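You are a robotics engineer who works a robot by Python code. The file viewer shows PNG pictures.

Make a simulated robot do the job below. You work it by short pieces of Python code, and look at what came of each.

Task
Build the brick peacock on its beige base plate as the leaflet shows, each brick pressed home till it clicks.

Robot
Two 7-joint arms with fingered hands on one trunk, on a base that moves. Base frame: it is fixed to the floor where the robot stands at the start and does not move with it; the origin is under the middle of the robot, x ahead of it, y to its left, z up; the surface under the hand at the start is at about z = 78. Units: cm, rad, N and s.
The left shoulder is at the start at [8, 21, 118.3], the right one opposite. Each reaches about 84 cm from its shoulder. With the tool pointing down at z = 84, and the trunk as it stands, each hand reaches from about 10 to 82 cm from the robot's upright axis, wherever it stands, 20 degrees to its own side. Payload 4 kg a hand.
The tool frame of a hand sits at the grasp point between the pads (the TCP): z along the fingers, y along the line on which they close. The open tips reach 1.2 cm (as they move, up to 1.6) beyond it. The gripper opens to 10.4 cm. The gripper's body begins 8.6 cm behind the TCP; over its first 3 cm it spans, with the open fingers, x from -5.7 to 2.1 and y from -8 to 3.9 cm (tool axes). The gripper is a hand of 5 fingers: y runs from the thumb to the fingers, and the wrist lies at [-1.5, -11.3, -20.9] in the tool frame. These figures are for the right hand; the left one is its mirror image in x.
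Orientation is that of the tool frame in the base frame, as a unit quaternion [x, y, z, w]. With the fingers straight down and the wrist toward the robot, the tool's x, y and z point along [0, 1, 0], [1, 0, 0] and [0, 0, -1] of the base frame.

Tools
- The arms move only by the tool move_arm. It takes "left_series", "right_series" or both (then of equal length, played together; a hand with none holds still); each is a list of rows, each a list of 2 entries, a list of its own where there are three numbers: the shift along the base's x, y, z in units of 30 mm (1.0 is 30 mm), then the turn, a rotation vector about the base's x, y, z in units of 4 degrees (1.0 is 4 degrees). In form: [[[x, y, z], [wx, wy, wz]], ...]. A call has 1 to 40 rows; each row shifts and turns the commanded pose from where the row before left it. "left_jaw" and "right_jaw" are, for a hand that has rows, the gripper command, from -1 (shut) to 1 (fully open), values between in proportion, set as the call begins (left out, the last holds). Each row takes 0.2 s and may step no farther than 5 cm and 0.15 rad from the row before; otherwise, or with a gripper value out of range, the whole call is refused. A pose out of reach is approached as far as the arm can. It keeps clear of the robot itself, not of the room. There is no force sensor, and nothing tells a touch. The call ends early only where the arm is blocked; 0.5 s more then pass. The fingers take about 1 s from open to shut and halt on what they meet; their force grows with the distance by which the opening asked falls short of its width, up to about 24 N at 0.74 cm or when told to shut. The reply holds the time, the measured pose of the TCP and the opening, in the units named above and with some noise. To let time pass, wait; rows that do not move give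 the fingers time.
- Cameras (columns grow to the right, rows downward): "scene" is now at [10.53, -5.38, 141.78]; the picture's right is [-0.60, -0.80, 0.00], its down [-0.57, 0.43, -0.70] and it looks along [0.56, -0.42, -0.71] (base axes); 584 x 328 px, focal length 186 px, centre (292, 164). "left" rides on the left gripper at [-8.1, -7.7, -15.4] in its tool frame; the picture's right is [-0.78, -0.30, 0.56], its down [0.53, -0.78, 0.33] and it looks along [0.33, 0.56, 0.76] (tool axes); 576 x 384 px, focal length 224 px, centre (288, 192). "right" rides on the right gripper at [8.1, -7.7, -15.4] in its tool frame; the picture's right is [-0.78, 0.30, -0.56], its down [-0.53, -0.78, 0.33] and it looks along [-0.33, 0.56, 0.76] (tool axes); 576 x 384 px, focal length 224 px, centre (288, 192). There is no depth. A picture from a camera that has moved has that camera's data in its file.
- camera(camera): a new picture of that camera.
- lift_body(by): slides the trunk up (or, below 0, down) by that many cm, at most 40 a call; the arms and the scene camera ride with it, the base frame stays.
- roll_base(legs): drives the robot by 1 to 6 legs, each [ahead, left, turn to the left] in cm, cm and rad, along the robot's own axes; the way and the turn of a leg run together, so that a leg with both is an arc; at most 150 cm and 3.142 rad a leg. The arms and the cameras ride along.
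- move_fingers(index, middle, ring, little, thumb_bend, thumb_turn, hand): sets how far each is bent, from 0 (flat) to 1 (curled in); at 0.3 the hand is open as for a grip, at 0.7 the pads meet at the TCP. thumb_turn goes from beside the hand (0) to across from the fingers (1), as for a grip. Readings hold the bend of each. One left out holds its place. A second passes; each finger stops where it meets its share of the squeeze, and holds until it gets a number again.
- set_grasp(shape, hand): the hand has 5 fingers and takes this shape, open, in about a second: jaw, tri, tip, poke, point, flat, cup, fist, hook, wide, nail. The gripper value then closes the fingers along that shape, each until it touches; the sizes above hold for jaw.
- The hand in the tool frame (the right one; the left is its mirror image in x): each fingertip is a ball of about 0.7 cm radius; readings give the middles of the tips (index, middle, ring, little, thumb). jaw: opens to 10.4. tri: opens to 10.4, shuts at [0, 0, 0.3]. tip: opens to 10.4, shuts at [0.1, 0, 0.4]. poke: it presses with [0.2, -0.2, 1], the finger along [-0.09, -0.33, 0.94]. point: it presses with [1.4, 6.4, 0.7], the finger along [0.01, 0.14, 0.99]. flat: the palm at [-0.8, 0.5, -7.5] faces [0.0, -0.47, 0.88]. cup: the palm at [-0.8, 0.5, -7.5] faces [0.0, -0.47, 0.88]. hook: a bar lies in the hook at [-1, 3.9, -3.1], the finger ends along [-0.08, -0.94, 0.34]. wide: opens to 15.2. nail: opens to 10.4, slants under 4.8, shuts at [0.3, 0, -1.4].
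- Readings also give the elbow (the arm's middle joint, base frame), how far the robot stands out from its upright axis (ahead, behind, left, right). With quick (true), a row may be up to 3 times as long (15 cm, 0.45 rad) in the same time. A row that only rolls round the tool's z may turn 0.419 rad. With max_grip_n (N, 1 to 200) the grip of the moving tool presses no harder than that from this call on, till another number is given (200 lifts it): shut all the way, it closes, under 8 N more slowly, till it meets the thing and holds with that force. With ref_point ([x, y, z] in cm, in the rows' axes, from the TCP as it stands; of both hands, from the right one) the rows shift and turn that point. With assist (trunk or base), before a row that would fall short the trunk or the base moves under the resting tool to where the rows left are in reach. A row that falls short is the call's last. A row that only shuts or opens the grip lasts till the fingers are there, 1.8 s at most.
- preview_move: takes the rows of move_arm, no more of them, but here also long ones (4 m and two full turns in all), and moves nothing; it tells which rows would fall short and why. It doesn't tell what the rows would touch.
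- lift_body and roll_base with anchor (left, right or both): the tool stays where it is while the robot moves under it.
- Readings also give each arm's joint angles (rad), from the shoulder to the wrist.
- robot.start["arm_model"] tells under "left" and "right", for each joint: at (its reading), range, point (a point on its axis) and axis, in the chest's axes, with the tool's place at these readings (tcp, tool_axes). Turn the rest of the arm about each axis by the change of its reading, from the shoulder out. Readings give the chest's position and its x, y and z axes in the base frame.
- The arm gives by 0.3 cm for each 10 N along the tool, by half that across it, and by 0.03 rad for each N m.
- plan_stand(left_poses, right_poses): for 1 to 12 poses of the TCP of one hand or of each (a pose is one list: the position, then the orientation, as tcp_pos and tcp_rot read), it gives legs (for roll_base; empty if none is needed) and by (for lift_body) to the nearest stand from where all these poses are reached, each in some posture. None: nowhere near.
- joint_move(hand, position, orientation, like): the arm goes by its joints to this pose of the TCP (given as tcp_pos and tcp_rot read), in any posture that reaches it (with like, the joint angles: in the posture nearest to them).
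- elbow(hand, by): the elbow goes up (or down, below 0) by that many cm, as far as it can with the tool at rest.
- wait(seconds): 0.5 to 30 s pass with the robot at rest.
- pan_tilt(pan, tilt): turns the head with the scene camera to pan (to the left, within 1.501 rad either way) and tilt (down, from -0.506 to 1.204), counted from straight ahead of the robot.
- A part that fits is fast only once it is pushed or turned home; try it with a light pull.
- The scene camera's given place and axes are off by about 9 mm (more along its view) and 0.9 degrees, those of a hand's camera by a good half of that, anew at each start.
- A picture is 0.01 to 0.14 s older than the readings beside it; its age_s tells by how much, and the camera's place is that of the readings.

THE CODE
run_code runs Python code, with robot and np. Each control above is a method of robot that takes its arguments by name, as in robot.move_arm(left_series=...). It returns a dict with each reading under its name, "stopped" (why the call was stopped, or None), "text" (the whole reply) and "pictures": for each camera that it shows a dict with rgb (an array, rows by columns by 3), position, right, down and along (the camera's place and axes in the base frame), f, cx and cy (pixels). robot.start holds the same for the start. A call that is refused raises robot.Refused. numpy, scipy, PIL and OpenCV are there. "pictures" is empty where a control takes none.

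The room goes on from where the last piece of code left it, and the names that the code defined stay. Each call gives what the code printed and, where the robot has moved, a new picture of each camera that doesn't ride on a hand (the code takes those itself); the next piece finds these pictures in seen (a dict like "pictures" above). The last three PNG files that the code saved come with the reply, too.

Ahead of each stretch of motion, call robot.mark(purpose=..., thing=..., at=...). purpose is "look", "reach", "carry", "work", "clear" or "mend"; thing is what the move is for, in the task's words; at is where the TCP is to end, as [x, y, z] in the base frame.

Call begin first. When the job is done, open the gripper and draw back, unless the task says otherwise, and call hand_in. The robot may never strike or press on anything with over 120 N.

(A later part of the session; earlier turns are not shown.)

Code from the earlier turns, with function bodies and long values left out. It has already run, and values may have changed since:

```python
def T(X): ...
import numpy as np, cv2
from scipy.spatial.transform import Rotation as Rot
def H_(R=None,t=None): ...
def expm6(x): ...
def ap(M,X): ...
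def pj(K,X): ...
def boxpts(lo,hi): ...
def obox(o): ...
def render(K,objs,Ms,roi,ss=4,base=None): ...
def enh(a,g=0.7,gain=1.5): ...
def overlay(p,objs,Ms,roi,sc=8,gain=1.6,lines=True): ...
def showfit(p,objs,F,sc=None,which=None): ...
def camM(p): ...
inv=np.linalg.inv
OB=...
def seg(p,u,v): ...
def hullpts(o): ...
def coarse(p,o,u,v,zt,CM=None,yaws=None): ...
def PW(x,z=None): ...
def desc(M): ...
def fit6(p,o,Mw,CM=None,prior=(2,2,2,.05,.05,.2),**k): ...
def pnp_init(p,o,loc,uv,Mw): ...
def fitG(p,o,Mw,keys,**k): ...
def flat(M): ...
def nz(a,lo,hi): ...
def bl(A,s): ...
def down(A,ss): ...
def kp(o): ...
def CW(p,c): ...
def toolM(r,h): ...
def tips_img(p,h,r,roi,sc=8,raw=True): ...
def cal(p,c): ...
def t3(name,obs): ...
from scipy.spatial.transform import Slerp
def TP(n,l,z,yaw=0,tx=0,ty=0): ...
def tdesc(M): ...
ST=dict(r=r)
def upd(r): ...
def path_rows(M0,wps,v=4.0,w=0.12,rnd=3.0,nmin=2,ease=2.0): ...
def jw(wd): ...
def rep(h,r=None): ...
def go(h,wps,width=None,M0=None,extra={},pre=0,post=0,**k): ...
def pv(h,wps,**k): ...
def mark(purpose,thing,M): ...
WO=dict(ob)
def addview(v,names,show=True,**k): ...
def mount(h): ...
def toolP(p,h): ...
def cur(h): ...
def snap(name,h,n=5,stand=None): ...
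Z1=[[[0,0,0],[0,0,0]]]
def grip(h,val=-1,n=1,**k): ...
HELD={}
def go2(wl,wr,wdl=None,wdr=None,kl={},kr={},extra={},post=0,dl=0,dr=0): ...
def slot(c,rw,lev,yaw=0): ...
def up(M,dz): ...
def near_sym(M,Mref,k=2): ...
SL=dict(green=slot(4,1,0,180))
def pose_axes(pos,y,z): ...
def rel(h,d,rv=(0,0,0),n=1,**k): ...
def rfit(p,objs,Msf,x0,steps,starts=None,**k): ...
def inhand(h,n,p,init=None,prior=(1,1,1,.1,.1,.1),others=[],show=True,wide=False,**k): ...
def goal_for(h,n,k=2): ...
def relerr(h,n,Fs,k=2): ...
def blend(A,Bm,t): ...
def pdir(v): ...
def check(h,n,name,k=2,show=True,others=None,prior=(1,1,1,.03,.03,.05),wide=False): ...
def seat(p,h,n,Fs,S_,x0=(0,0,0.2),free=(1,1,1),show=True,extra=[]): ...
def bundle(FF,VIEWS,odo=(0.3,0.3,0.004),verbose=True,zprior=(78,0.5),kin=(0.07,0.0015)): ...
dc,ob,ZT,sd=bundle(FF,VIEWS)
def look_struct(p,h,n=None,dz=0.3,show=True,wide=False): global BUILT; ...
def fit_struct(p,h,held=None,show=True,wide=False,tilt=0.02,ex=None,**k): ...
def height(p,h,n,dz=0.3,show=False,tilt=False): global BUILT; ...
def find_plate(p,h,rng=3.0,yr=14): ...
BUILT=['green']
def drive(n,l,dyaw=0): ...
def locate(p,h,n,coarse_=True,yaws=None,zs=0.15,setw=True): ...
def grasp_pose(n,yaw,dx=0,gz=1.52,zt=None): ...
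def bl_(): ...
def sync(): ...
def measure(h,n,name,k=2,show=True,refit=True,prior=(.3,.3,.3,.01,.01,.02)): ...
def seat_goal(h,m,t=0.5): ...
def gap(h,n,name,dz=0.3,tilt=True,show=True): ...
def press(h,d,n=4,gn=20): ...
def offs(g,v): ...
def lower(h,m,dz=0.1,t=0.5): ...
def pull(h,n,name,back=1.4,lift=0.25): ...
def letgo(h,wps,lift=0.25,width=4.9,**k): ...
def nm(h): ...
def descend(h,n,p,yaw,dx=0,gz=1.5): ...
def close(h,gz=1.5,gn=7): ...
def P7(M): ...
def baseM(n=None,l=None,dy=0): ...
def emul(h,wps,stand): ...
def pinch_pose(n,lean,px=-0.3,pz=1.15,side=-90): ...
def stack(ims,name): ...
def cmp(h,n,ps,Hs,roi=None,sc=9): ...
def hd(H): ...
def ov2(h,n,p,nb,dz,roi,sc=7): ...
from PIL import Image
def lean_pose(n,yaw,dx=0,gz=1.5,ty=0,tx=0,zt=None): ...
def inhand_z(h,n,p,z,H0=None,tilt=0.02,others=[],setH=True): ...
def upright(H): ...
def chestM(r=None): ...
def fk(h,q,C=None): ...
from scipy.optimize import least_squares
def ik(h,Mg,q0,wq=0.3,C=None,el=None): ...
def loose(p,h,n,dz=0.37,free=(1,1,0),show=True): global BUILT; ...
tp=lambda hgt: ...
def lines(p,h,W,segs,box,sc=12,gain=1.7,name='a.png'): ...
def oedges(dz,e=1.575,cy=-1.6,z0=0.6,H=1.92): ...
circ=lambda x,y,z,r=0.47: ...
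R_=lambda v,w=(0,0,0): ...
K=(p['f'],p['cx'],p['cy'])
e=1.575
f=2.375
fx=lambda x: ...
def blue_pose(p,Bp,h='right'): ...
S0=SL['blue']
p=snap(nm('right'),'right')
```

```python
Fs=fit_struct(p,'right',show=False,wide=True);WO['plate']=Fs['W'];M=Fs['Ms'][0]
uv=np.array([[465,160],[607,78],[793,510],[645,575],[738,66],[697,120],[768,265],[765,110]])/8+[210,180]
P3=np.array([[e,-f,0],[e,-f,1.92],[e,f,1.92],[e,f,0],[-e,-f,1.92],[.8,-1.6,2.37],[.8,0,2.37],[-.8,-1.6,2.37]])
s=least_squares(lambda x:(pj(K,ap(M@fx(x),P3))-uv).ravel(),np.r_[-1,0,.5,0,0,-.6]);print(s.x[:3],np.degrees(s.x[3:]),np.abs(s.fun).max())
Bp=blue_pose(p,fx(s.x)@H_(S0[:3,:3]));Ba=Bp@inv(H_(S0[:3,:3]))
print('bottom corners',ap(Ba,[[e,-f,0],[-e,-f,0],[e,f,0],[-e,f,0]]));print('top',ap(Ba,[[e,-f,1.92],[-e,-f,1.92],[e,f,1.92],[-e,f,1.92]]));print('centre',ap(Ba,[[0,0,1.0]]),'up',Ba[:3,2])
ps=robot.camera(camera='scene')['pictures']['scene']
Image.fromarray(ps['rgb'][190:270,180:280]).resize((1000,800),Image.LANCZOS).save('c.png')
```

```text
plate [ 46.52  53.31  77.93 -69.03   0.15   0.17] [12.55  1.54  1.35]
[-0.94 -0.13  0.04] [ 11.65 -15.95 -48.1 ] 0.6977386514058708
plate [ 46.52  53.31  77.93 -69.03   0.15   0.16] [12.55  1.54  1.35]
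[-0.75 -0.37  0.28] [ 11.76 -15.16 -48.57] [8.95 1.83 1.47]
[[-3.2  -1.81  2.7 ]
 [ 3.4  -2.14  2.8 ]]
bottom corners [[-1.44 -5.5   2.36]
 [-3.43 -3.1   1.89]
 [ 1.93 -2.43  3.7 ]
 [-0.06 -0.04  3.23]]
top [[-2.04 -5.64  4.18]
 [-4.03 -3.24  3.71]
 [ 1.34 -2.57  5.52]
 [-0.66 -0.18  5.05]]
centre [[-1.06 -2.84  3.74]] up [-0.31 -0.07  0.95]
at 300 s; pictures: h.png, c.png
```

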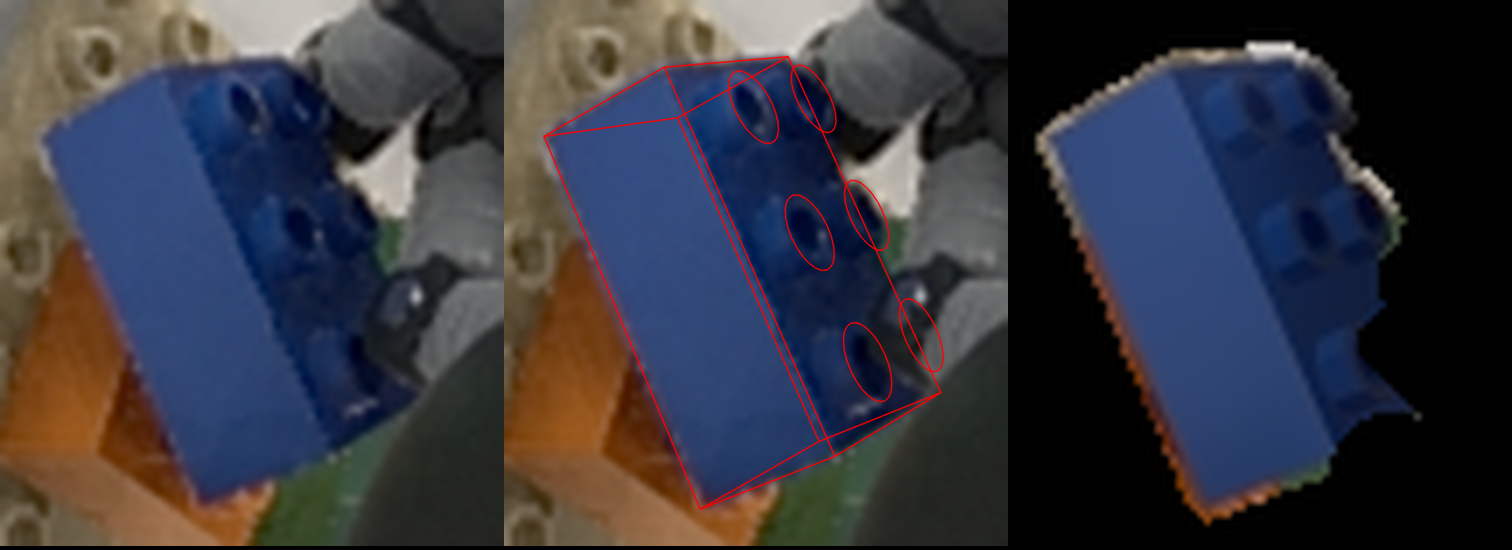

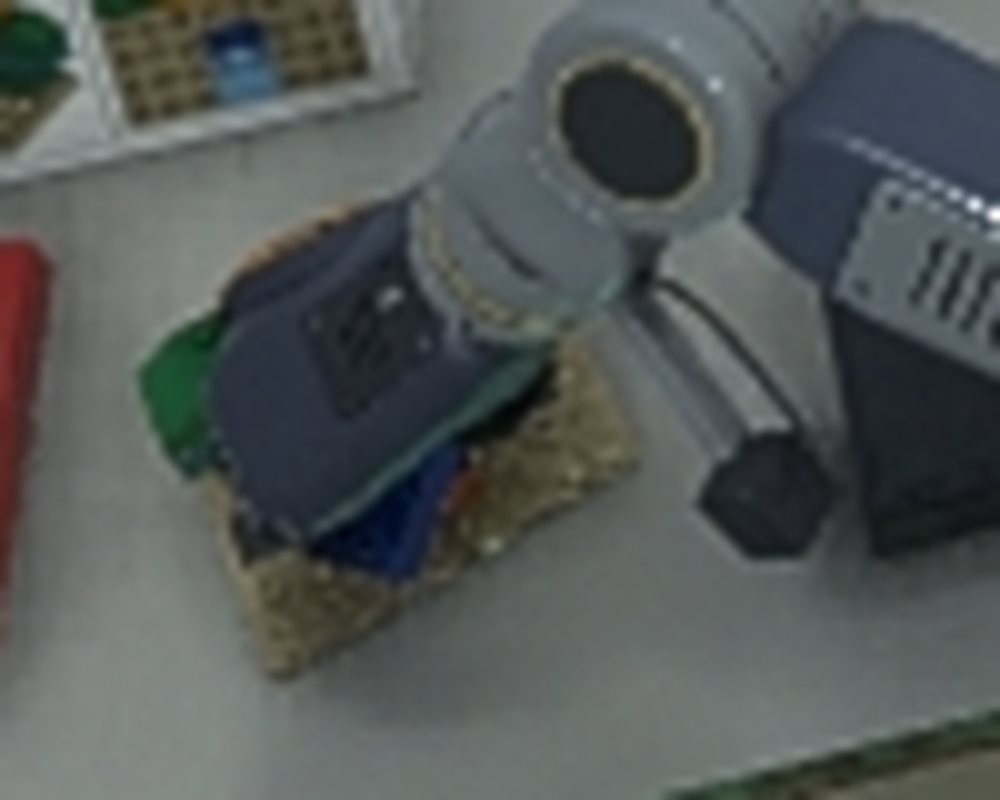

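```python
Wp=WO['plate'];M0=toolP(p,'right');tipT=np.array([0,3.2,0.39]);tipW=ap(M0,[tipT])[0]
BaW=Wp@Ba;bx,by,bz=BaW[:3,:3].T
print('index in brick frame',ap(inv(BaW),[tipW]))
th=np.radians(8);zt_=-(np.cos(th)*bz-np.sin(th)*by);yt=-bx;Rg=np.c_[np.cross(yt,zt_),yt,zt_]
sl=Slerp([0,1],Rot.from_matrix([M0[:3,:3],Rg]))
wps=[H_(sl(t).as_matrix(),tipW-sl(t).as_matrix()@tipT) for t in np.linspace(0,1,9)[1:]]
print(tdesc(M0),tdesc(wps[-1]))
def boxdist(P):
    q=ap(inv(BaW),P)-[0,0,1.185];return np.linalg.norm(np.maximum(np.abs(q)-[e,f,1.185],0),axis=1)
pts=np.array([[0,-3.43,0.3],[0,-4.3,-2.4],[-0.9,-0.3,-4.7],[-0.9,1.0,-3.7],[-2.5,1.0,-4.3],[0,4.6,-1.5]])
for w in [M0]+wps: print(np.round(boxdist(ap(w,pts)),2),np.round(ap(inv(Wp)@w,pts[[0,4]]),1).tolist())
r=robot.preview_move(right_series=path_rows(M0,wps,v=1.0,w=0.08,rnd=0));print(r['text'][:200])
q=ST['r']['right_joint angles'];print(ik('right',wps[-1],q),T(ap(wps[-1],[[8.1,-7.7,-15.4]])[0]))
```

```text
index in brick frame [[-2.3  -1.18  0.6 ]]
[ 44.57  52.59  81.   108.57   0.14 -17.64] [ 41.99  53.02  81.43  60.72   8.31 -24.58]
[1.74 2.74 2.09 1.55 2.44 1.06] [[3.4, -2.1, 2.8], [-1.0, -0.9, 7.9]]
[1.62 2.82 2.26 1.66 2.52 1.21] [[3.3, -2.8, 3.0], [-1.1, -1.2, 8.0]]
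[1.74 3.01 2.43 1.77 2.61 1.36] [[3.2, -3.5, 3.1], [-1.1, -1.4, 8.0]]
[1.98 3.29 2.6  1.89 2.71 1.51] [[3.0, -4.1, 3.2], [-1.2, -1.7, 8.1]]
[2.22 3.53 2.76 2.   2.81 1.65] [[2.7, -4.8, 3.4], [-1.4, -1.9, 8.1]]
[2.44 3.68 2.93 2.1  2.91 1.78] [[2.3, -5.4, 3.5], [-1.5, -2.1, 8.2]]
[2.62 3.77 3.09 2.21 3.01 1.91] [[1.9, -5.9, 3.6], [-1.7, -2.3, 8.2]]
[2.72 3.79 3.25 2.31 3.12 2.02] [[1.5, -6.4, 3.7], [-1.9, -2.5, 8.2]]
[2.76 3.76 3.39 2.4  3.22 2.13] [[0.9, -6.9, 3.8], [-2.1, -2.7, 8.3]]
every row is in reach
right fingertips at the last pose, as now bent (base frame): [[70.7, 1.9, 80.7], [67.7, 2.7, 86.1], [67.8, 1.5, 87.6], [68.0, 0.8, 88.6], [64.3, 0.7, 81.7]]
(array([-0.33,  0.58, -0.92,  1.5 ,  0.01, -1.4 ,  0.04]), np.float64(0.008416596371612815), array([24.74, 21.68, 92.7 ]), array([ 31.49,  49.29, 102.52])) [27.01 54.45 93.07]
at 300 s; pictures: scene
```

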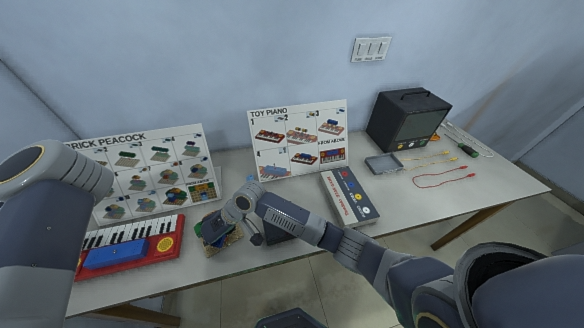

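```python
mark('mend','blue brick',wps[-1])
r=upd(robot.move_arm(right_series=path_rows(M0,wps,v=1.0,w=0.07,rnd=0,ease=2.5)));rep('right')
p=snap(nm('right'),'right')
Image.fromarray(np.clip(p['rgb'][160:320,190:370]*1.7,0,255).astype(np.uint8)).resize((1260,1120),Image.LANCZOS).save('a.png')
Bp0=Bp.copy();Bp=blue_pose(p,Bp);Ba=Bp@inv(H_(S0[:3,:3]))
print('tips in brick frame',ap(inv(WO['plate']@Ba)@toolP(p,'right'),np.array(ST['r']['right_fingertips']))[[0,4]])
```

```text
right t 303.6 stop None tcp [ 42.02  52.97  81.41  60.96   8.01 -24.92] w 5.07 tips [[-0.02, 3.17, 0.38], [-0.89, -0.3, -4.71], [0.01, -3.43, 0.3]] q [-0.319, 0.583, -0.941, 1.506, 0.003, -1.405, 0.052]
plate [ 46.57  53.29  77.99 -69.51  -0.2    0.11] [13.12  1.37  0.89]
[-0.45 -0.39  0.81] [ 26.12 -15.94 -49.4 ] [8.39 2.61 1.77]
[[-3.21 -1.88  2.74]
 [ 0.98 -6.89  3.71]]
tips in brick frame [[-2.46 -1.61  0.38]
 [ 4.11 -1.18  0.86]]
at 304 s; pictures: scene, a.png, h.png
```

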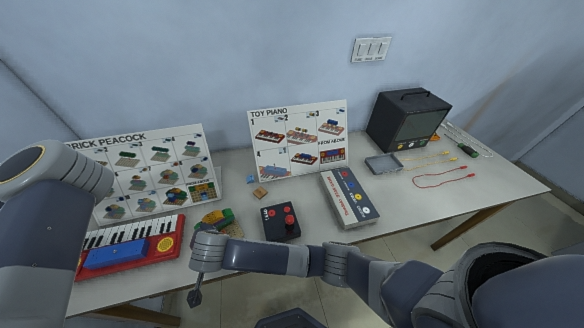

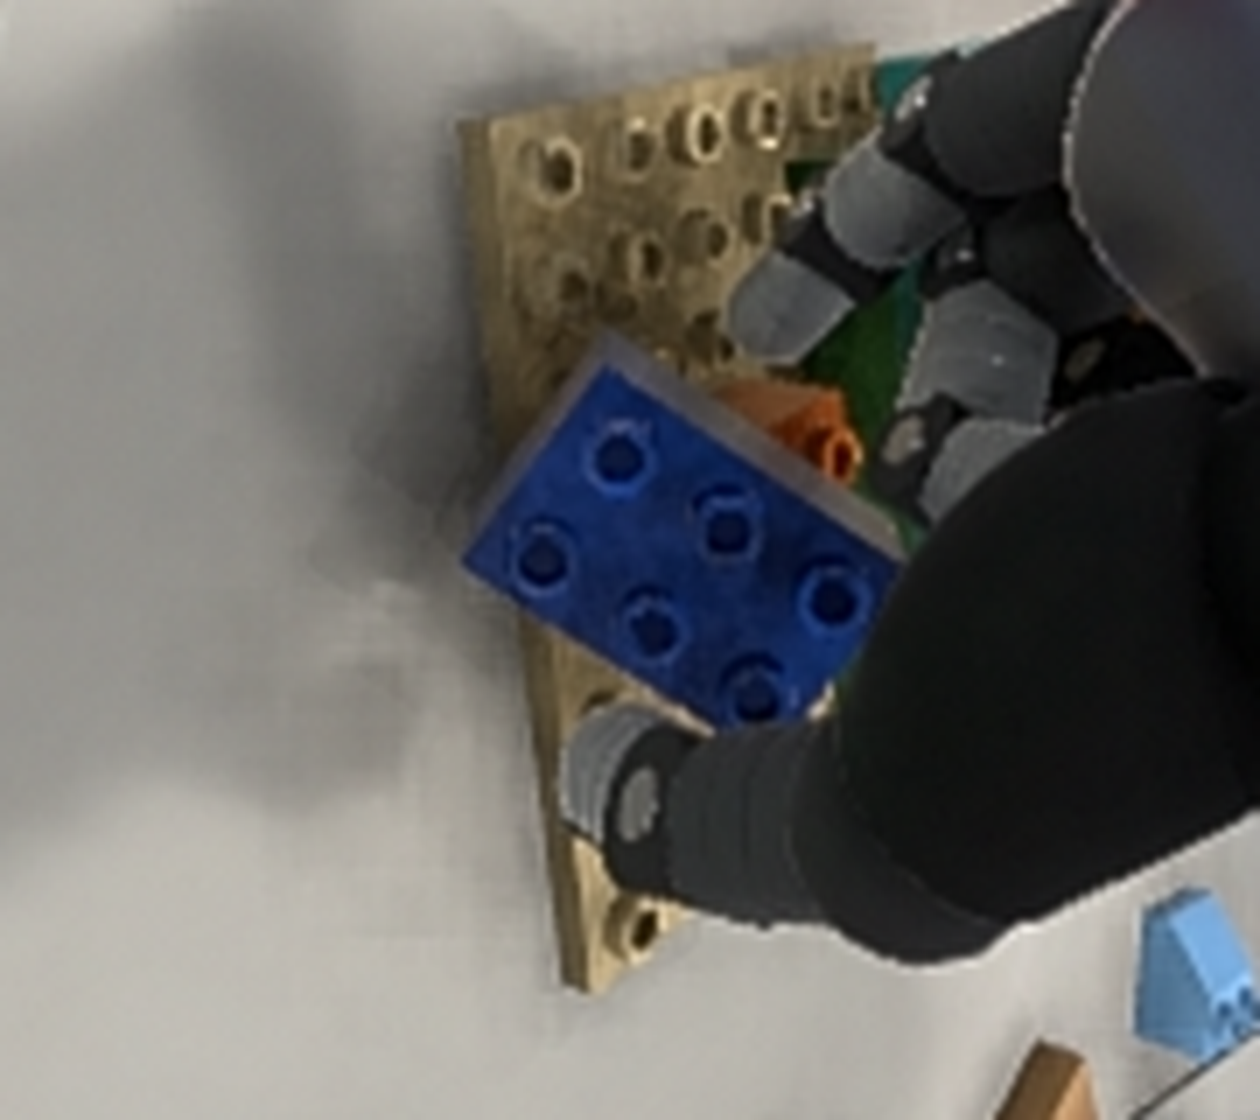

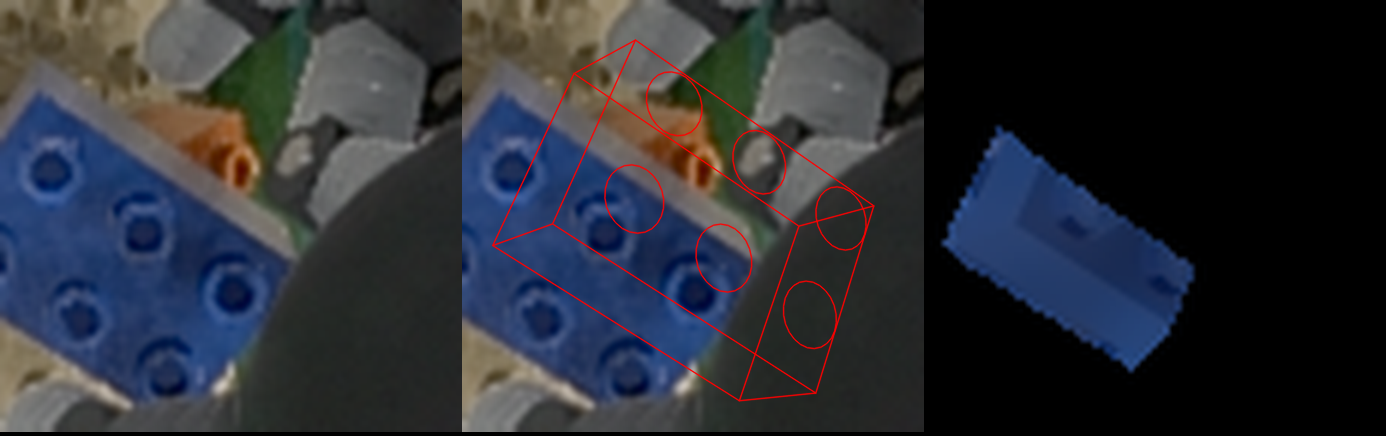

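```python
Fs=fit_struct(p,'right',show=False);WO['plate']=Fs['W'];M=Fs['Ms'][0]
uv=np.array([[620,460],[730,527],[832,600],[543,560],[652,628],[757,697],[607,365],[463,562],[607,327]])/7+[190,160]
P3=np.array([[-.8,-1.6,2.37],[-.8,0,2.37],[-.8,1.6,2.37],[.8,-1.6,2.37],[.8,0,2.37],[.8,1.6,2.37],[-e,-f,1.92],[e,-f,1.92],[-e,-f,0]])
best=None
for x0 in ([-1,-1,0,.6,-.3,-.8],[-1,-2,-1,1,0,-.8],[-1,-1,0,.2,-.3,-.8]):
    s=least_squares(lambda x:(pj(K,ap(M@fx(x),P3))-uv).ravel(),np.array(x0,float));print(s.x[:3],np.degrees(s.x[3:]),np.abs(s.fun).max())
    if best is None or s.cost<best.cost: best=s
Bp=blue_pose(p,fx(best.x)@H_(S0[:3,:3]));Ba=Bp@inv(H_(S0[:3,:3]))
print('bottom corners',ap(Ba,[[e,-f,0],[-e,-f,0],[e,f,0],[-e,f,0]]));print('top',ap(Ba,[[e,-f,1.92],[-e,-f,1.92],[e,f,1.92],[-e,f,1.92]]));print('centre',ap(Ba,[[0,0,1.0]]),'axes',Ba[:3,:3].T)
print('tips in brick frame',ap(inv(WO['plate']@Ba)@toolP(p,'right'),np.array(ST['r']['right_fingertips']))[[0,4]])
ps=robot.camera(camera='scene')['pictures']['scene']
Image.fromarray(ps['rgb'][190:280,170:280]).resize((990,810),Image.LANCZOS).save('c.png')
```

```text
plate [ 46.57  53.28  77.99 -69.63  -0.32   0.13] [13.05  1.37  0.89]
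[-0.65 -0.77 -0.65] [ 47.12  17.92 -38.14] 0.5037361076555271
[-0.65 -0.77 -0.65] [ 47.12  17.92 -38.14] 0.5037359378779911
[-0.65 -0.77 -0.65] [ 47.12  17.92 -38.14] 0.5037363953994713
plate [ 46.6   53.28  77.98 -69.75  -0.45   0.26] [13.04  1.37  0.88]
[-0.78 -1.03 -0.4 ] [ 47.15  18.8  -37.72] [6.58 2.17 1.41]
[[-3.21 -1.91  2.77]
 [ 1.   -6.9   3.74]]
bottom corners [[-1.14 -5.26 -0.04]
 [-3.52 -3.96  1.57]
 [ 1.97 -2.89  2.66]
 [-0.41 -1.6   4.27]]
top [[-1.1  -6.72  1.2 ]
 [-3.48 -5.43  2.81]
 [ 2.01 -4.35  3.9 ]
 [-0.37 -3.06  5.51]]
centre [[-0.76 -4.19  2.76]] axes [[ 0.76 -0.41 -0.51]
 [ 0.65  0.5   0.57]
 [ 0.02 -0.76  0.65]]
tips in brick frame [[-2.79 -0.46 -0.79]
 [ 1.95  0.35  3.73]]
at 304 s; pictures: h.png, c.png
```

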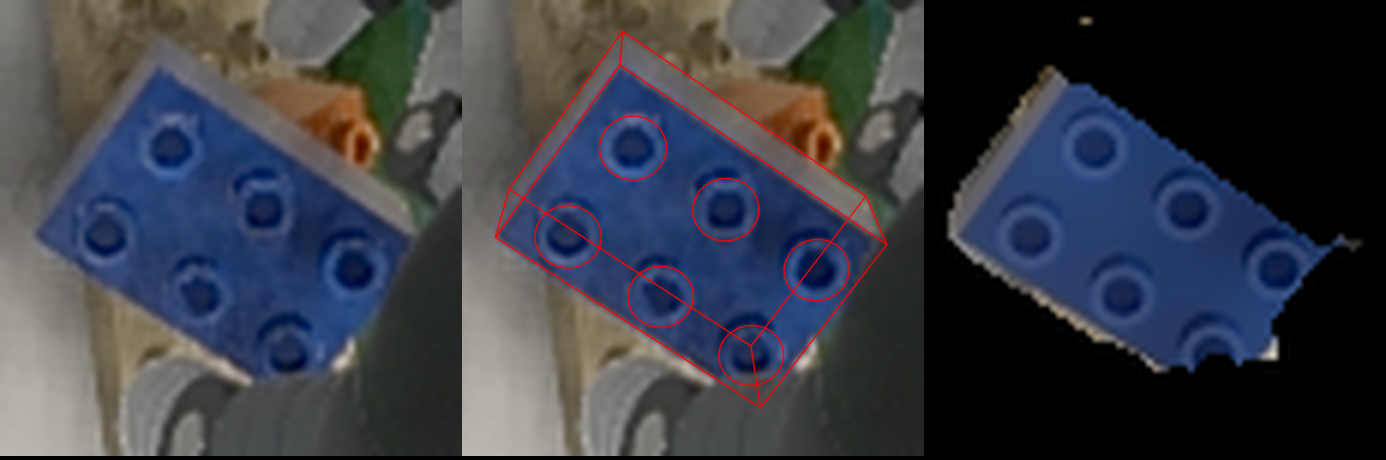

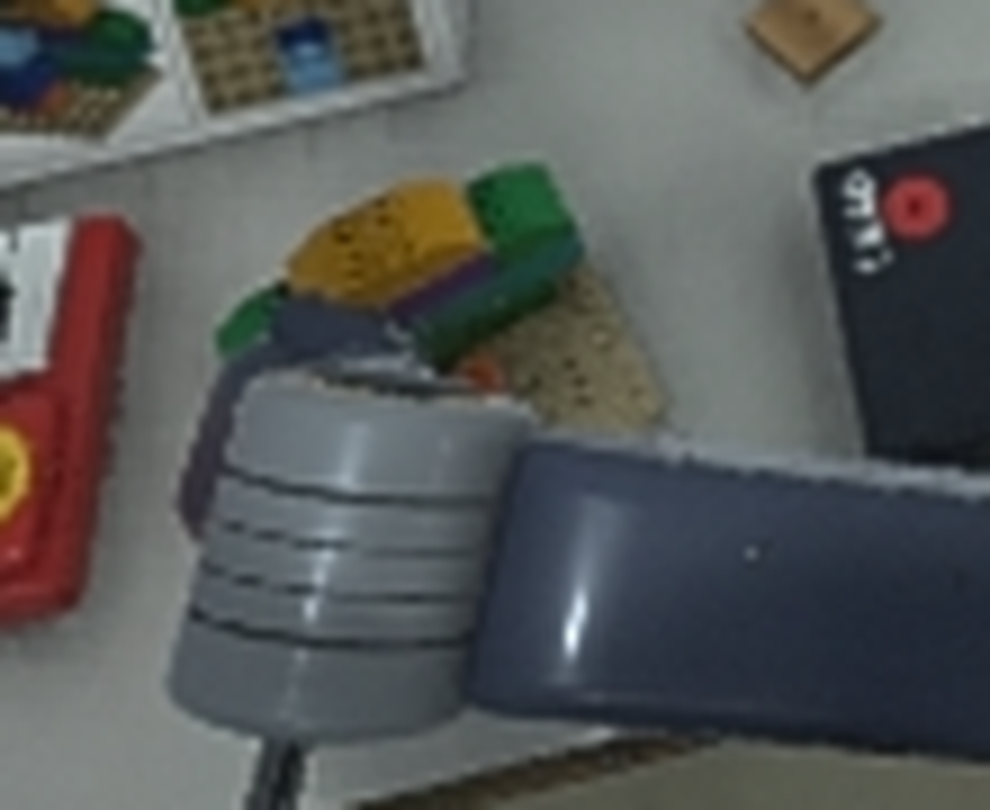

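```python
Wp=WO['plate'];M0=toolP(p,'right');BaW=Wp@Ba;bx,by,bz=BaW[:3,:3].T
def pinch_on(BaW,th,yb=0.0,zb=1.25,xb=0.0):
    bx,by,bz=BaW[:3,:3].T;th=np.radians(th);zt_=-(np.cos(th)*bz-np.sin(th)*by);yt=-bx;Rg=np.c_[np.cross(yt,zt_),yt,zt_]
    return H_(Rg,ap(BaW,[[xb,yb,zb]])[0]-Rg@np.array([0,-0.08,0.35]))
gB=pinch_on(BaW,8,0.1,1.25);print(tdesc(gB))
sl=Slerp([0,1],Rot.from_matrix([M0[:3,:3],gB[:3,:3]]));t0=ap(M0,[tipT])[0];t1=ap(gB,[tipT])[0]
wps=[H_(sl(t).as_matrix(),t0+(t1-t0)*min(1,1.5*t)-sl(t).as_matrix()@tipT) for t in np.linspace(0,1,9)[1:]]
pts=np.array([[0,3.17,.38],[0,-3.43,0.3],[0,-4.3,-2.4],[-0.9,-0.3,-4.7],[-0.9,1.0,-3.7],[-2.5,1.0,-4.3],[0,4.6,-1.5]])
for w in [M0]+wps: print(np.round(boxdist(ap(w,pts)),2),np.round(ap(inv(Wp)@w,pts[[0,1,2]]),1).tolist())
for P in ([0,-5.6,-6],[2.1,-8,-8.6],[2.1,-8,-11.6],[-1.5,-11.3,-20.9],[8.1,-7.7,-15.4]): print(P,T(ap(gB,[P])[0]))
r=robot.preview_move(right_series=path_rows(M0,wps,v=1.0,w=0.08,rnd=0));print(r['text'][:200])
print(ik('right',gB,ST['r']['right_joint angles']))
```

```text
[ 42.01  52.43  81.17  81.99 -30.39 -49.86]
[1.45 1.41 3.86 3.38 2.62 3.07 3.57] [[-3.2, -1.9, 2.8], [1.0, -6.9, 3.7], [0.5, -8.0, 6.3]]
[1.37 1.47 3.92 3.55 2.62 3.08 3.59] [[-3.2, -2.1, 3.1], [1.2, -7.0, 3.5], [0.8, -8.4, 5.9]]
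[1.39 1.54 3.92 3.79 2.71 3.2  3.61] [[-3.2, -2.3, 3.5], [1.4, -7.1, 3.2], [1.1, -8.7, 5.6]]
[1.48 1.6  3.91 4.05 2.89 3.41 3.61] [[-3.2, -2.5, 3.8], [1.5, -7.1, 3.0], [1.4, -8.9, 5.2]]
[1.56 1.64 3.88 4.33 3.11 3.67 3.59] [[-3.2, -2.7, 4.2], [1.6, -7.0, 2.8], [1.6, -9.1, 4.8]]
[1.65 1.65 3.84 4.59 3.35 3.97 3.55] [[-3.1, -2.9, 4.5], [1.7, -6.9, 2.6], [1.9, -9.1, 4.4]]
[1.68 1.65 3.59 4.54 3.33 4.01 3.46] [[-3.1, -3.0, 4.6], [1.8, -6.6, 2.2], [2.0, -9.0, 3.8]]
[1.68 1.74 3.3  4.3  3.19 3.94 3.33] [[-3.1, -3.0, 4.6], [1.8, -6.2, 1.7], [2.2, -8.7, 3.1]]
[1.67 1.78 3.09 4.01 3.02 3.83 3.19] [[-3.1, -3.0, 4.6], [1.8, -5.7, 1.3], [2.3, -8.3, 2.4]]
[0, -5.6, -6] [36.52 46.35 81.67]
[2.1, -8, -8.6] [32.92 44.73 80.52]
[2.1, -8, -11.6] [30.51 44.08 82.19]
[-1.5, -11.3, -20.9] [24.75 37.55 88.06]
[8.1, -7.7, -15.4] [23.99 46.35 80.49]
every row is in reach
right fingertips at the last pose, as now bent (base frame): [[69.8, 2.4, 82.5], [63.7, 2.5, 84.2], [63.0, 1.5, 85.5], [62.4, 1.0, 86.6], [64.9, -0.6, 79.3]]
(array([-0.02, -0.17, -0.75,  1.59, -0.5 , -0.04, -0.35]), np.float64(0.01840112188929138), array([ 3.24, 16.5 , 89.23]), array([24.73, 37.49, 88.06]))
at 304 s; pictures: scene
```

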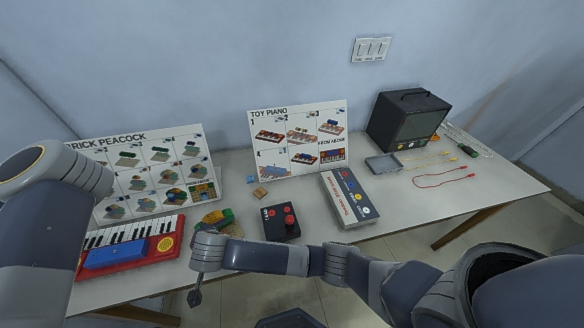

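```python
gB=pinch_on(BaW,6,0.15,1.25)
sl=Slerp([0,1],Rot.from_matrix([M0[:3,:3],gB[:3,:3]]));t1=ap(gB,[tipT])[0]
wps=[H_(sl(t).as_matrix(),t0+(t1-t0)*min(1,1.5*t)-sl(t).as_matrix()@tipT) for t in np.linspace(0,1,9)[1:]]
mark('mend','blue brick',gB)
r=upd(robot.move_arm(right_series=path_rows(M0,wps,v=1.0,w=0.07,rnd=0,ease=3)));rep('right');print(T(r['right_elbow']))
p=snap(nm('right'),'right')
Image.fromarray(np.clip(p['rgb'][160:320,190:370]*1.7,0,255).astype(np.uint8)).resize((1260,1120),Image.LANCZOS).save('a.png')
Bp0=Bp.copy();Bp=blue_pose(p,Bp);Ba=Bp@inv(H_(S0[:3,:3]))
print('tips in brick frame',ap(inv(WO['plate']@Ba)@toolP(p,'right'),np.array(ST['r']['right_fingertips']))[[0,4]])
```

```text
right t 306.8 stop None tcp [ 42.    52.37  81.2   81.71 -29.89 -47.51] w 5.07 tips [[-0.02, 3.17, 0.38], [-0.89, -0.3, -4.71], [0.01, -3.43, 0.3]] q [-0.087, -0.154, -0.688, 1.618, -0.07, -0.094, -0.733]
[ 3.61 16.03 88.84]
plate [ 46.53  53.33  78.13 -69.01   0.37  -0.28] [13.32  2.15  2.02]
[-0.79 -1.21 -0.39] [ 48.08  17.84 -38.65] [6.21 1.84 1.42]
[[-3.17 -2.96  4.53]
 [ 1.82 -5.82  1.28]]
tips in brick frame [[-3.27  0.14  1.05]
 [ 3.33  0.17  1.15]]
at 307 s; pictures: scene, a.png, h.png
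```

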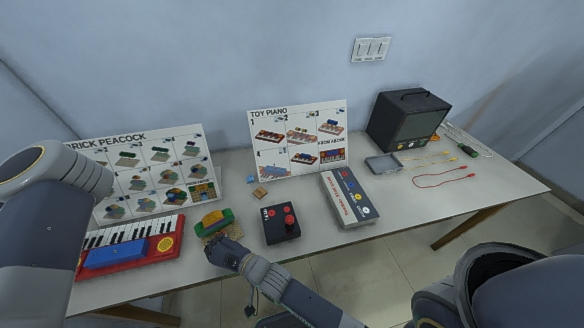

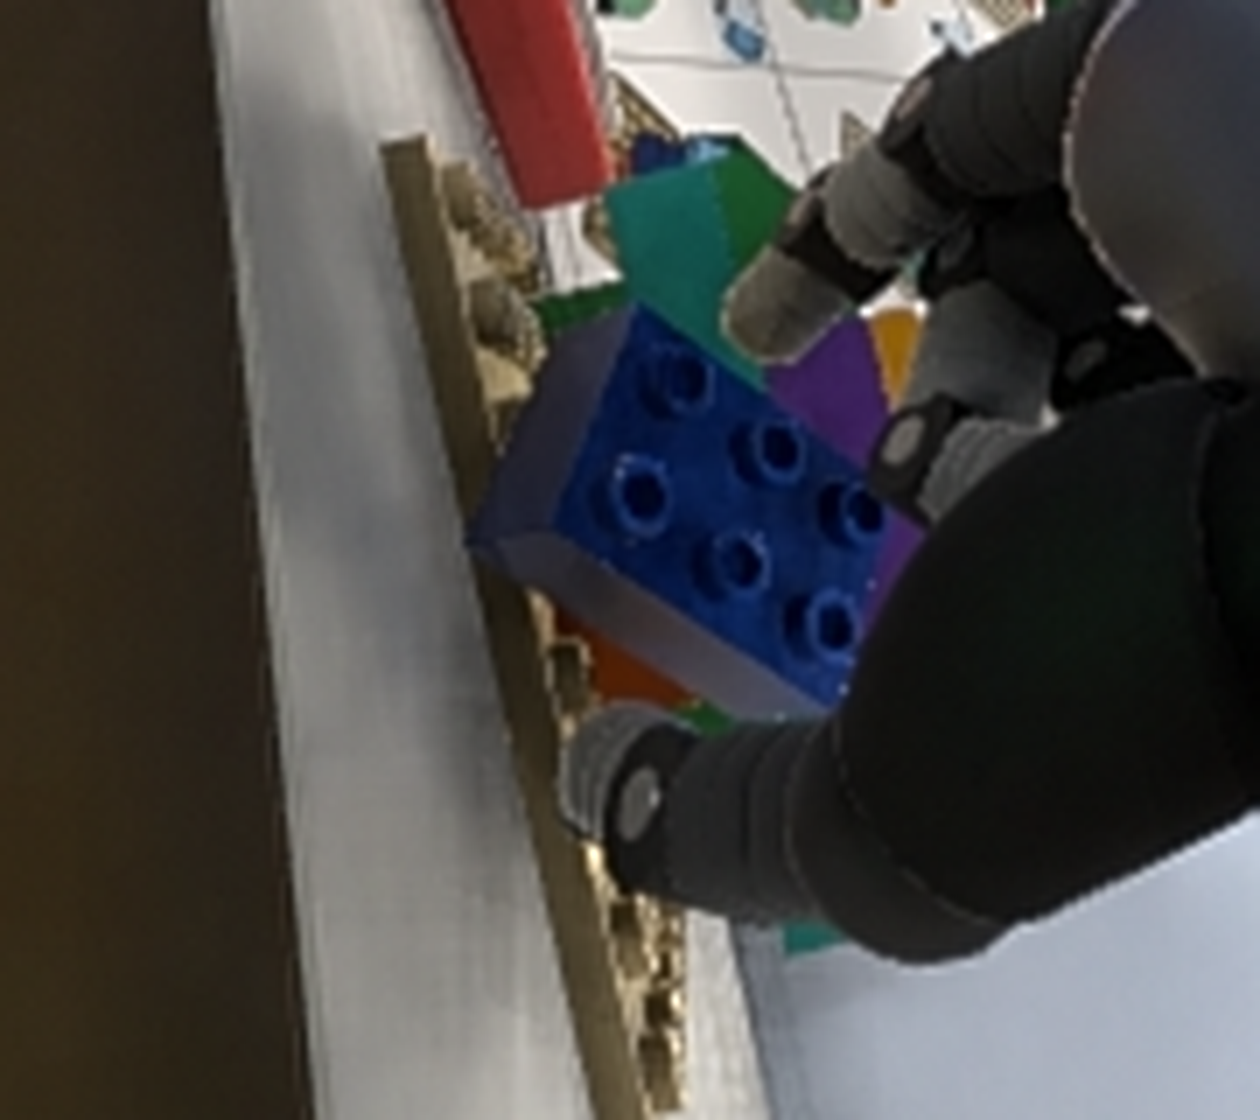

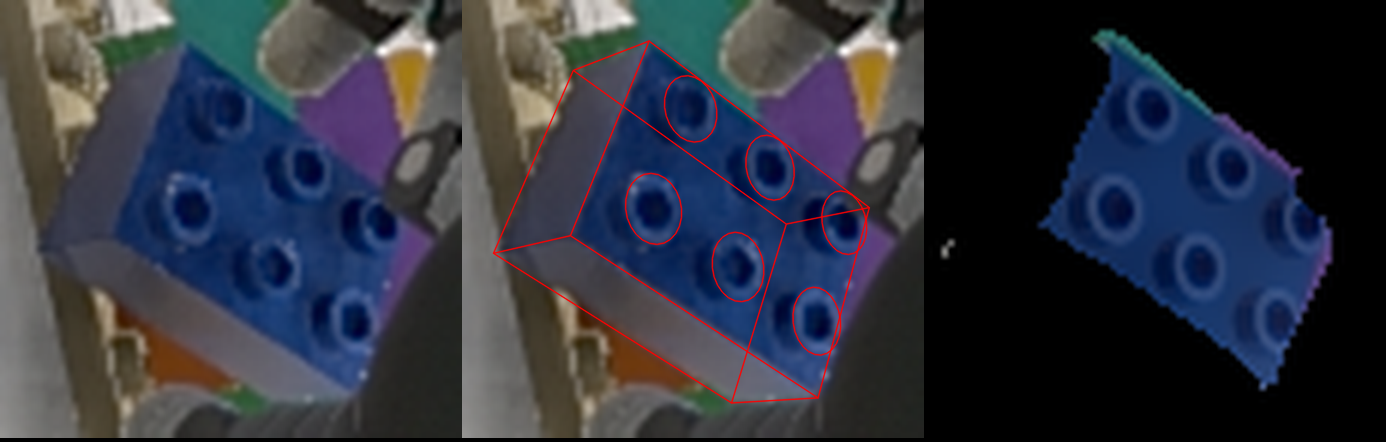

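```python
HELD['right']=inv(toolP(p,'right'))@WO['plate']@Bp
r=upd(robot.move_arm(right_series=Z1*6,right_jaw=-1,max_grip_n=7));rep('right')
p=snap(nm('right'),'right');F=inhand('right','blue',p,wide=True,others=[])
print('pads line in brick frame',ap(inv(HELD['right']),[[0,0,0.35]]))
Image.fromarray(np.clip(p['rgb'][160:320,190:370]*1.7,0,255).astype(np.uint8)).resize((1260,1120),Image.LANCZOS).save('a.png')
```

```text
right t 309.3 stop None tcp [ 41.97  52.39  81.19  81.63 -29.76 -47.45] w 2.85 tips [[0.05, 2.11, 0.43], [-0.94, -0.15, -5.93], [0.02, -2.12, 0.33]] q [-0.086, -0.154, -0.689, 1.618, -0.072, -0.096, -0.731]
in hand [0.19 0.11 1.54] ypr [91.06 -3.98  0.34] world [ 43.03  52.95  80.33 147.44  37.21 -37.31] [6.05 2.   1.56]
pads line in brick frame [[-0.1   0.12  1.2 ]]
at 309 s; pictures: scene, h.png, a.png
```

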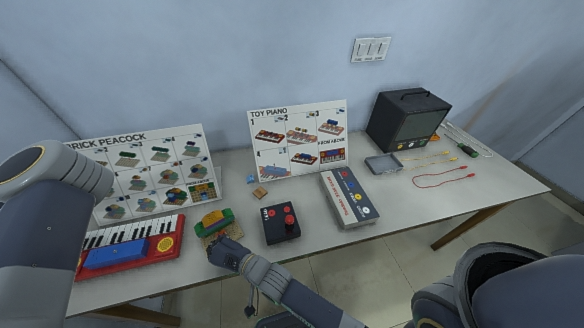

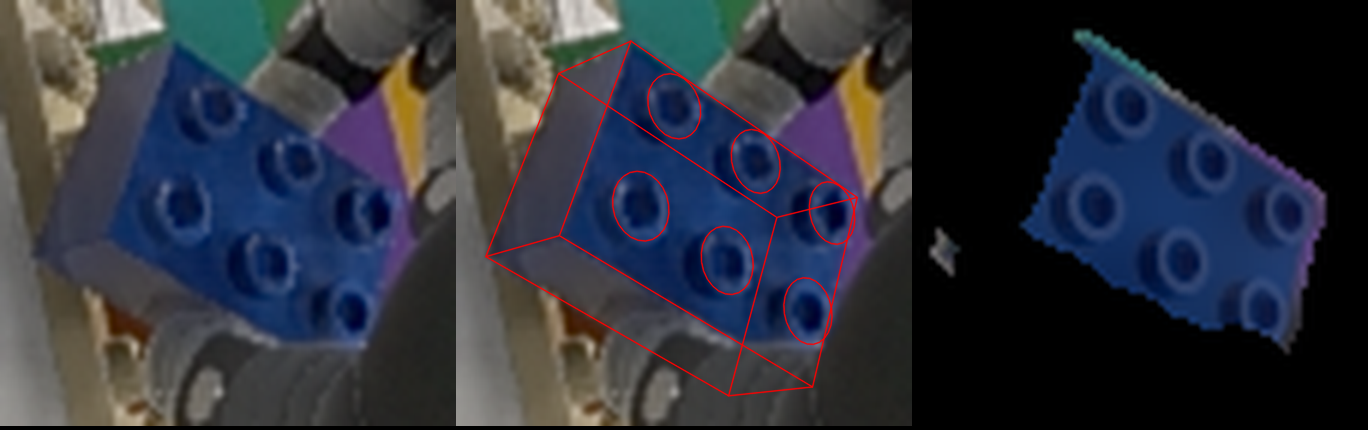

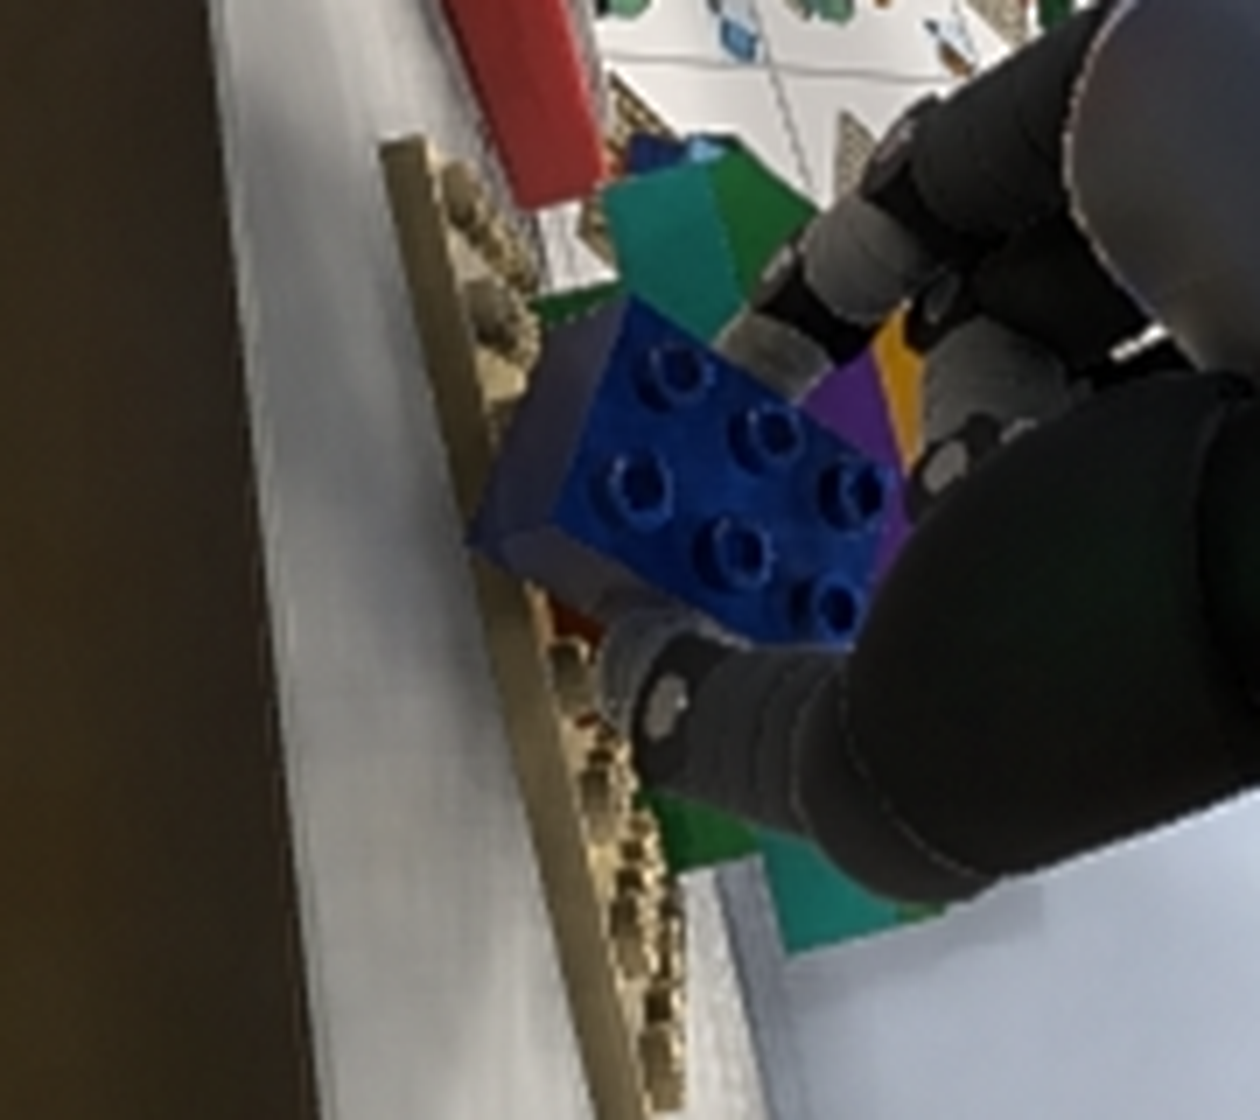

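```python
c=cur('right');a=offs(c,[0,-0.8,0.8]);b=offs(c,[0,-1.0,4.2])
mark('mend','blue brick',b)
r=go('right',[a,b],v=1.3,rnd=0.8)
p=snap(nm('right'),'right');F=inhand('right','blue',p,wide=True,show=False)
print('pads line in brick frame',ap(inv(HELD['right']),[[0,0,0.35]]))
Fs=fit_struct(p,'right',held='blue',show=False)
segs=[(oedges(0),(0,255,0)),([[1,1.625,.6],[4.775,1.625,.6],[4.775,4.775,.6]],(255,0,0)),([[-6.4,-4.8,.6],[6.4,-4.8,.6],[6.4,4.8,.6]],(255,0,0))]
lines(p,'right',Fs['W'],segs,(190,185,300,315),sc=10)
stack([showfit(p,[OB['blue']],F)],'b.png')
```

```text
right t 310.9 stop None tcp [ 41.04  52.01  85.48  81.94 -30.18 -47.72] w 2.85 tips [[0.05, 2.11, 0.43], [-0.94, -0.15, -5.93], [0.02, -2.12, 0.33]] q [-0.105, -0.187, -0.686, 1.77, -0.093, -0.213, -0.735]
in hand [0.1  0.18 1.68] ypr [90.92 -3.95 -0.05] world [ 42.34  52.61  84.58 146.97  37.47 -38.35] [7.87 2.11 1.89]
pads line in brick frame [[-0.01  0.18  1.34]]
plate [ 46.54  53.27  78.19 -69.42   0.05   0.24] [13.    1.48  2.1 ]
at 311 s; pictures: scene, a.png, b.png
```

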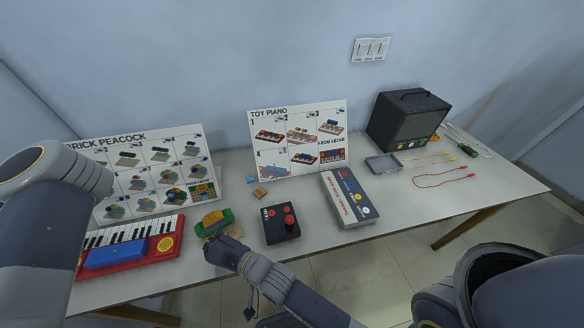

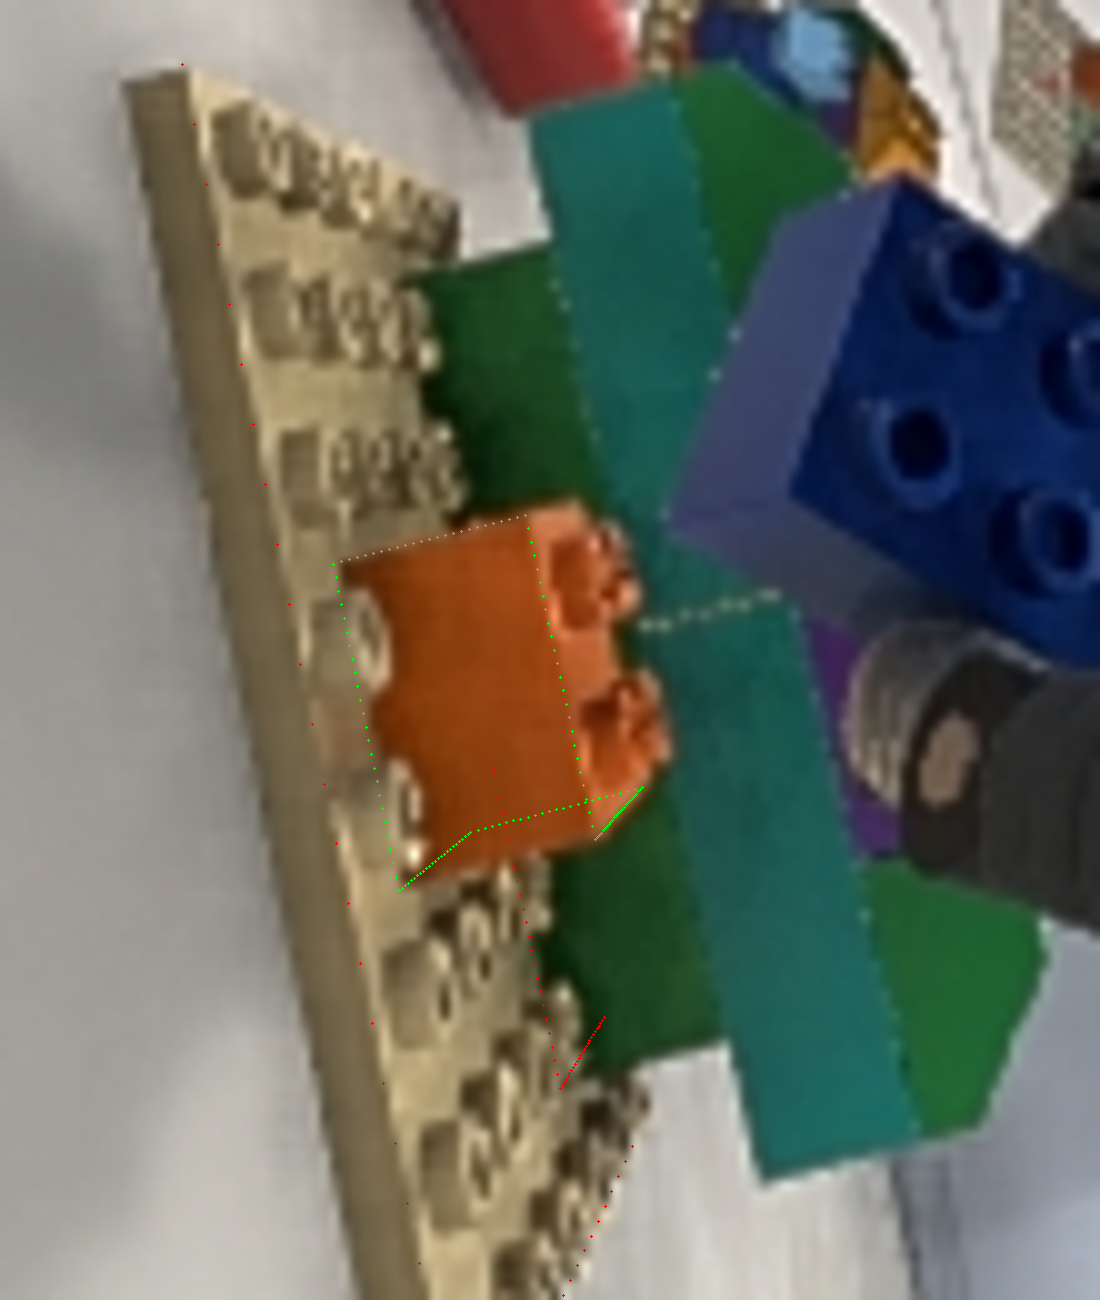

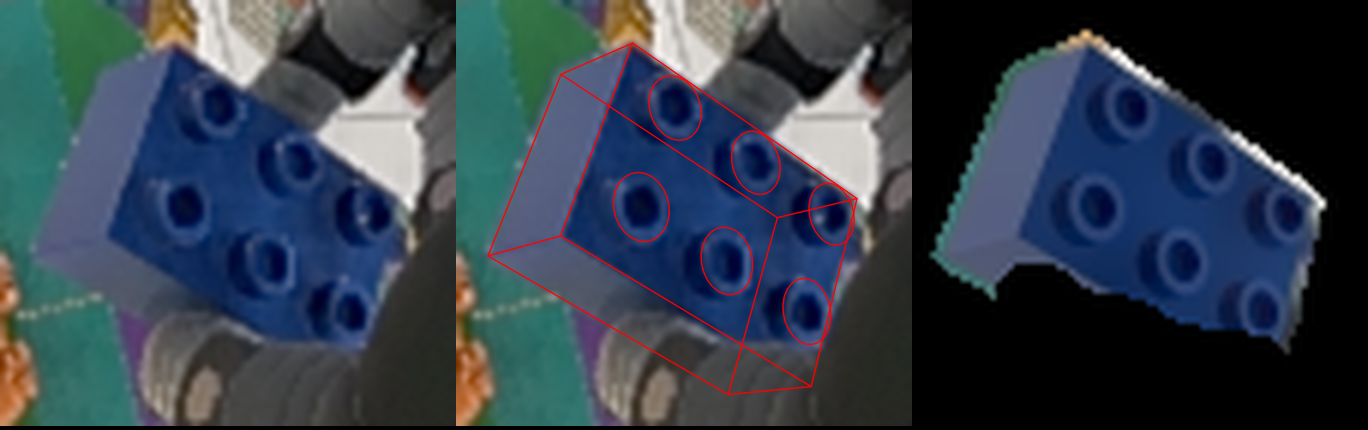

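```python
F=inhand_z('right','blue',p,1.58,tilt=0.02)
WO['plate']=flat(Fs['W']);WO['plate'][2,3]=ZT+0.05;sync()
gP=goal_for('right','blue',2);print(tdesc(gP))
c=cur('right');hov=up(offs(gP,[0,-0.6,0]),2.4)
mid=blend(c,hov,0.5);mid[2,3]=hov[2,3]+1.6
mark('mend','blue brick',gP)
r=go('right',[mid,hov],v=2.0,w=0.1,rnd=1.5,ease=2.5)
m=measure('right','blue',nm('right'),k=2)
Image.fromarray(np.clip(m['p']['rgb'][160:340,190:390]*1.7,0,255).astype(np.uint8)).resize((1200,1080),Image.LANCZOS).save('a.png')
```

```text
in hand [0.17 0.11 1.58] ypr [91.03 -4.29  0.26] [7.86 2.08 1.96]
[ 44.38  52.33  82.04 109.55  -0.33  -4.28]
right t 314.0 stop None tcp [ 43.76  52.09  84.39 109.53  -0.26  -3.97] w 2.85 tips [[-0.06, 2.0, 0.38], [-0.94, -0.15, -5.93], [0.02, -2.12, 0.33]] q [-0.274, 0.7, -0.457, 1.251, 0.873, -1.545, -1.117]
plate [ 46.43  53.46  78.05 -69.11  -0.01   0.02] [11.14  1.18  1.17]
brick off its slot (plate axes: right, back, up; deg): [ 0.1  -0.54  2.23 -0.33 -0.12 -0.21]
in hand [0.2  0.11 1.6 ] ypr [91.56 -4.95  0.43] world [  43.7    52.3    82.77 -158.79   -0.97    0.34] [7.44 1.96 1.34]
brick off its slot (plate axes: right, back, up; deg): [ 0.11 -0.57  2.21 -0.99 -0.34  0.33]
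at 314 s; pictures: scene, f.png, a.png
```

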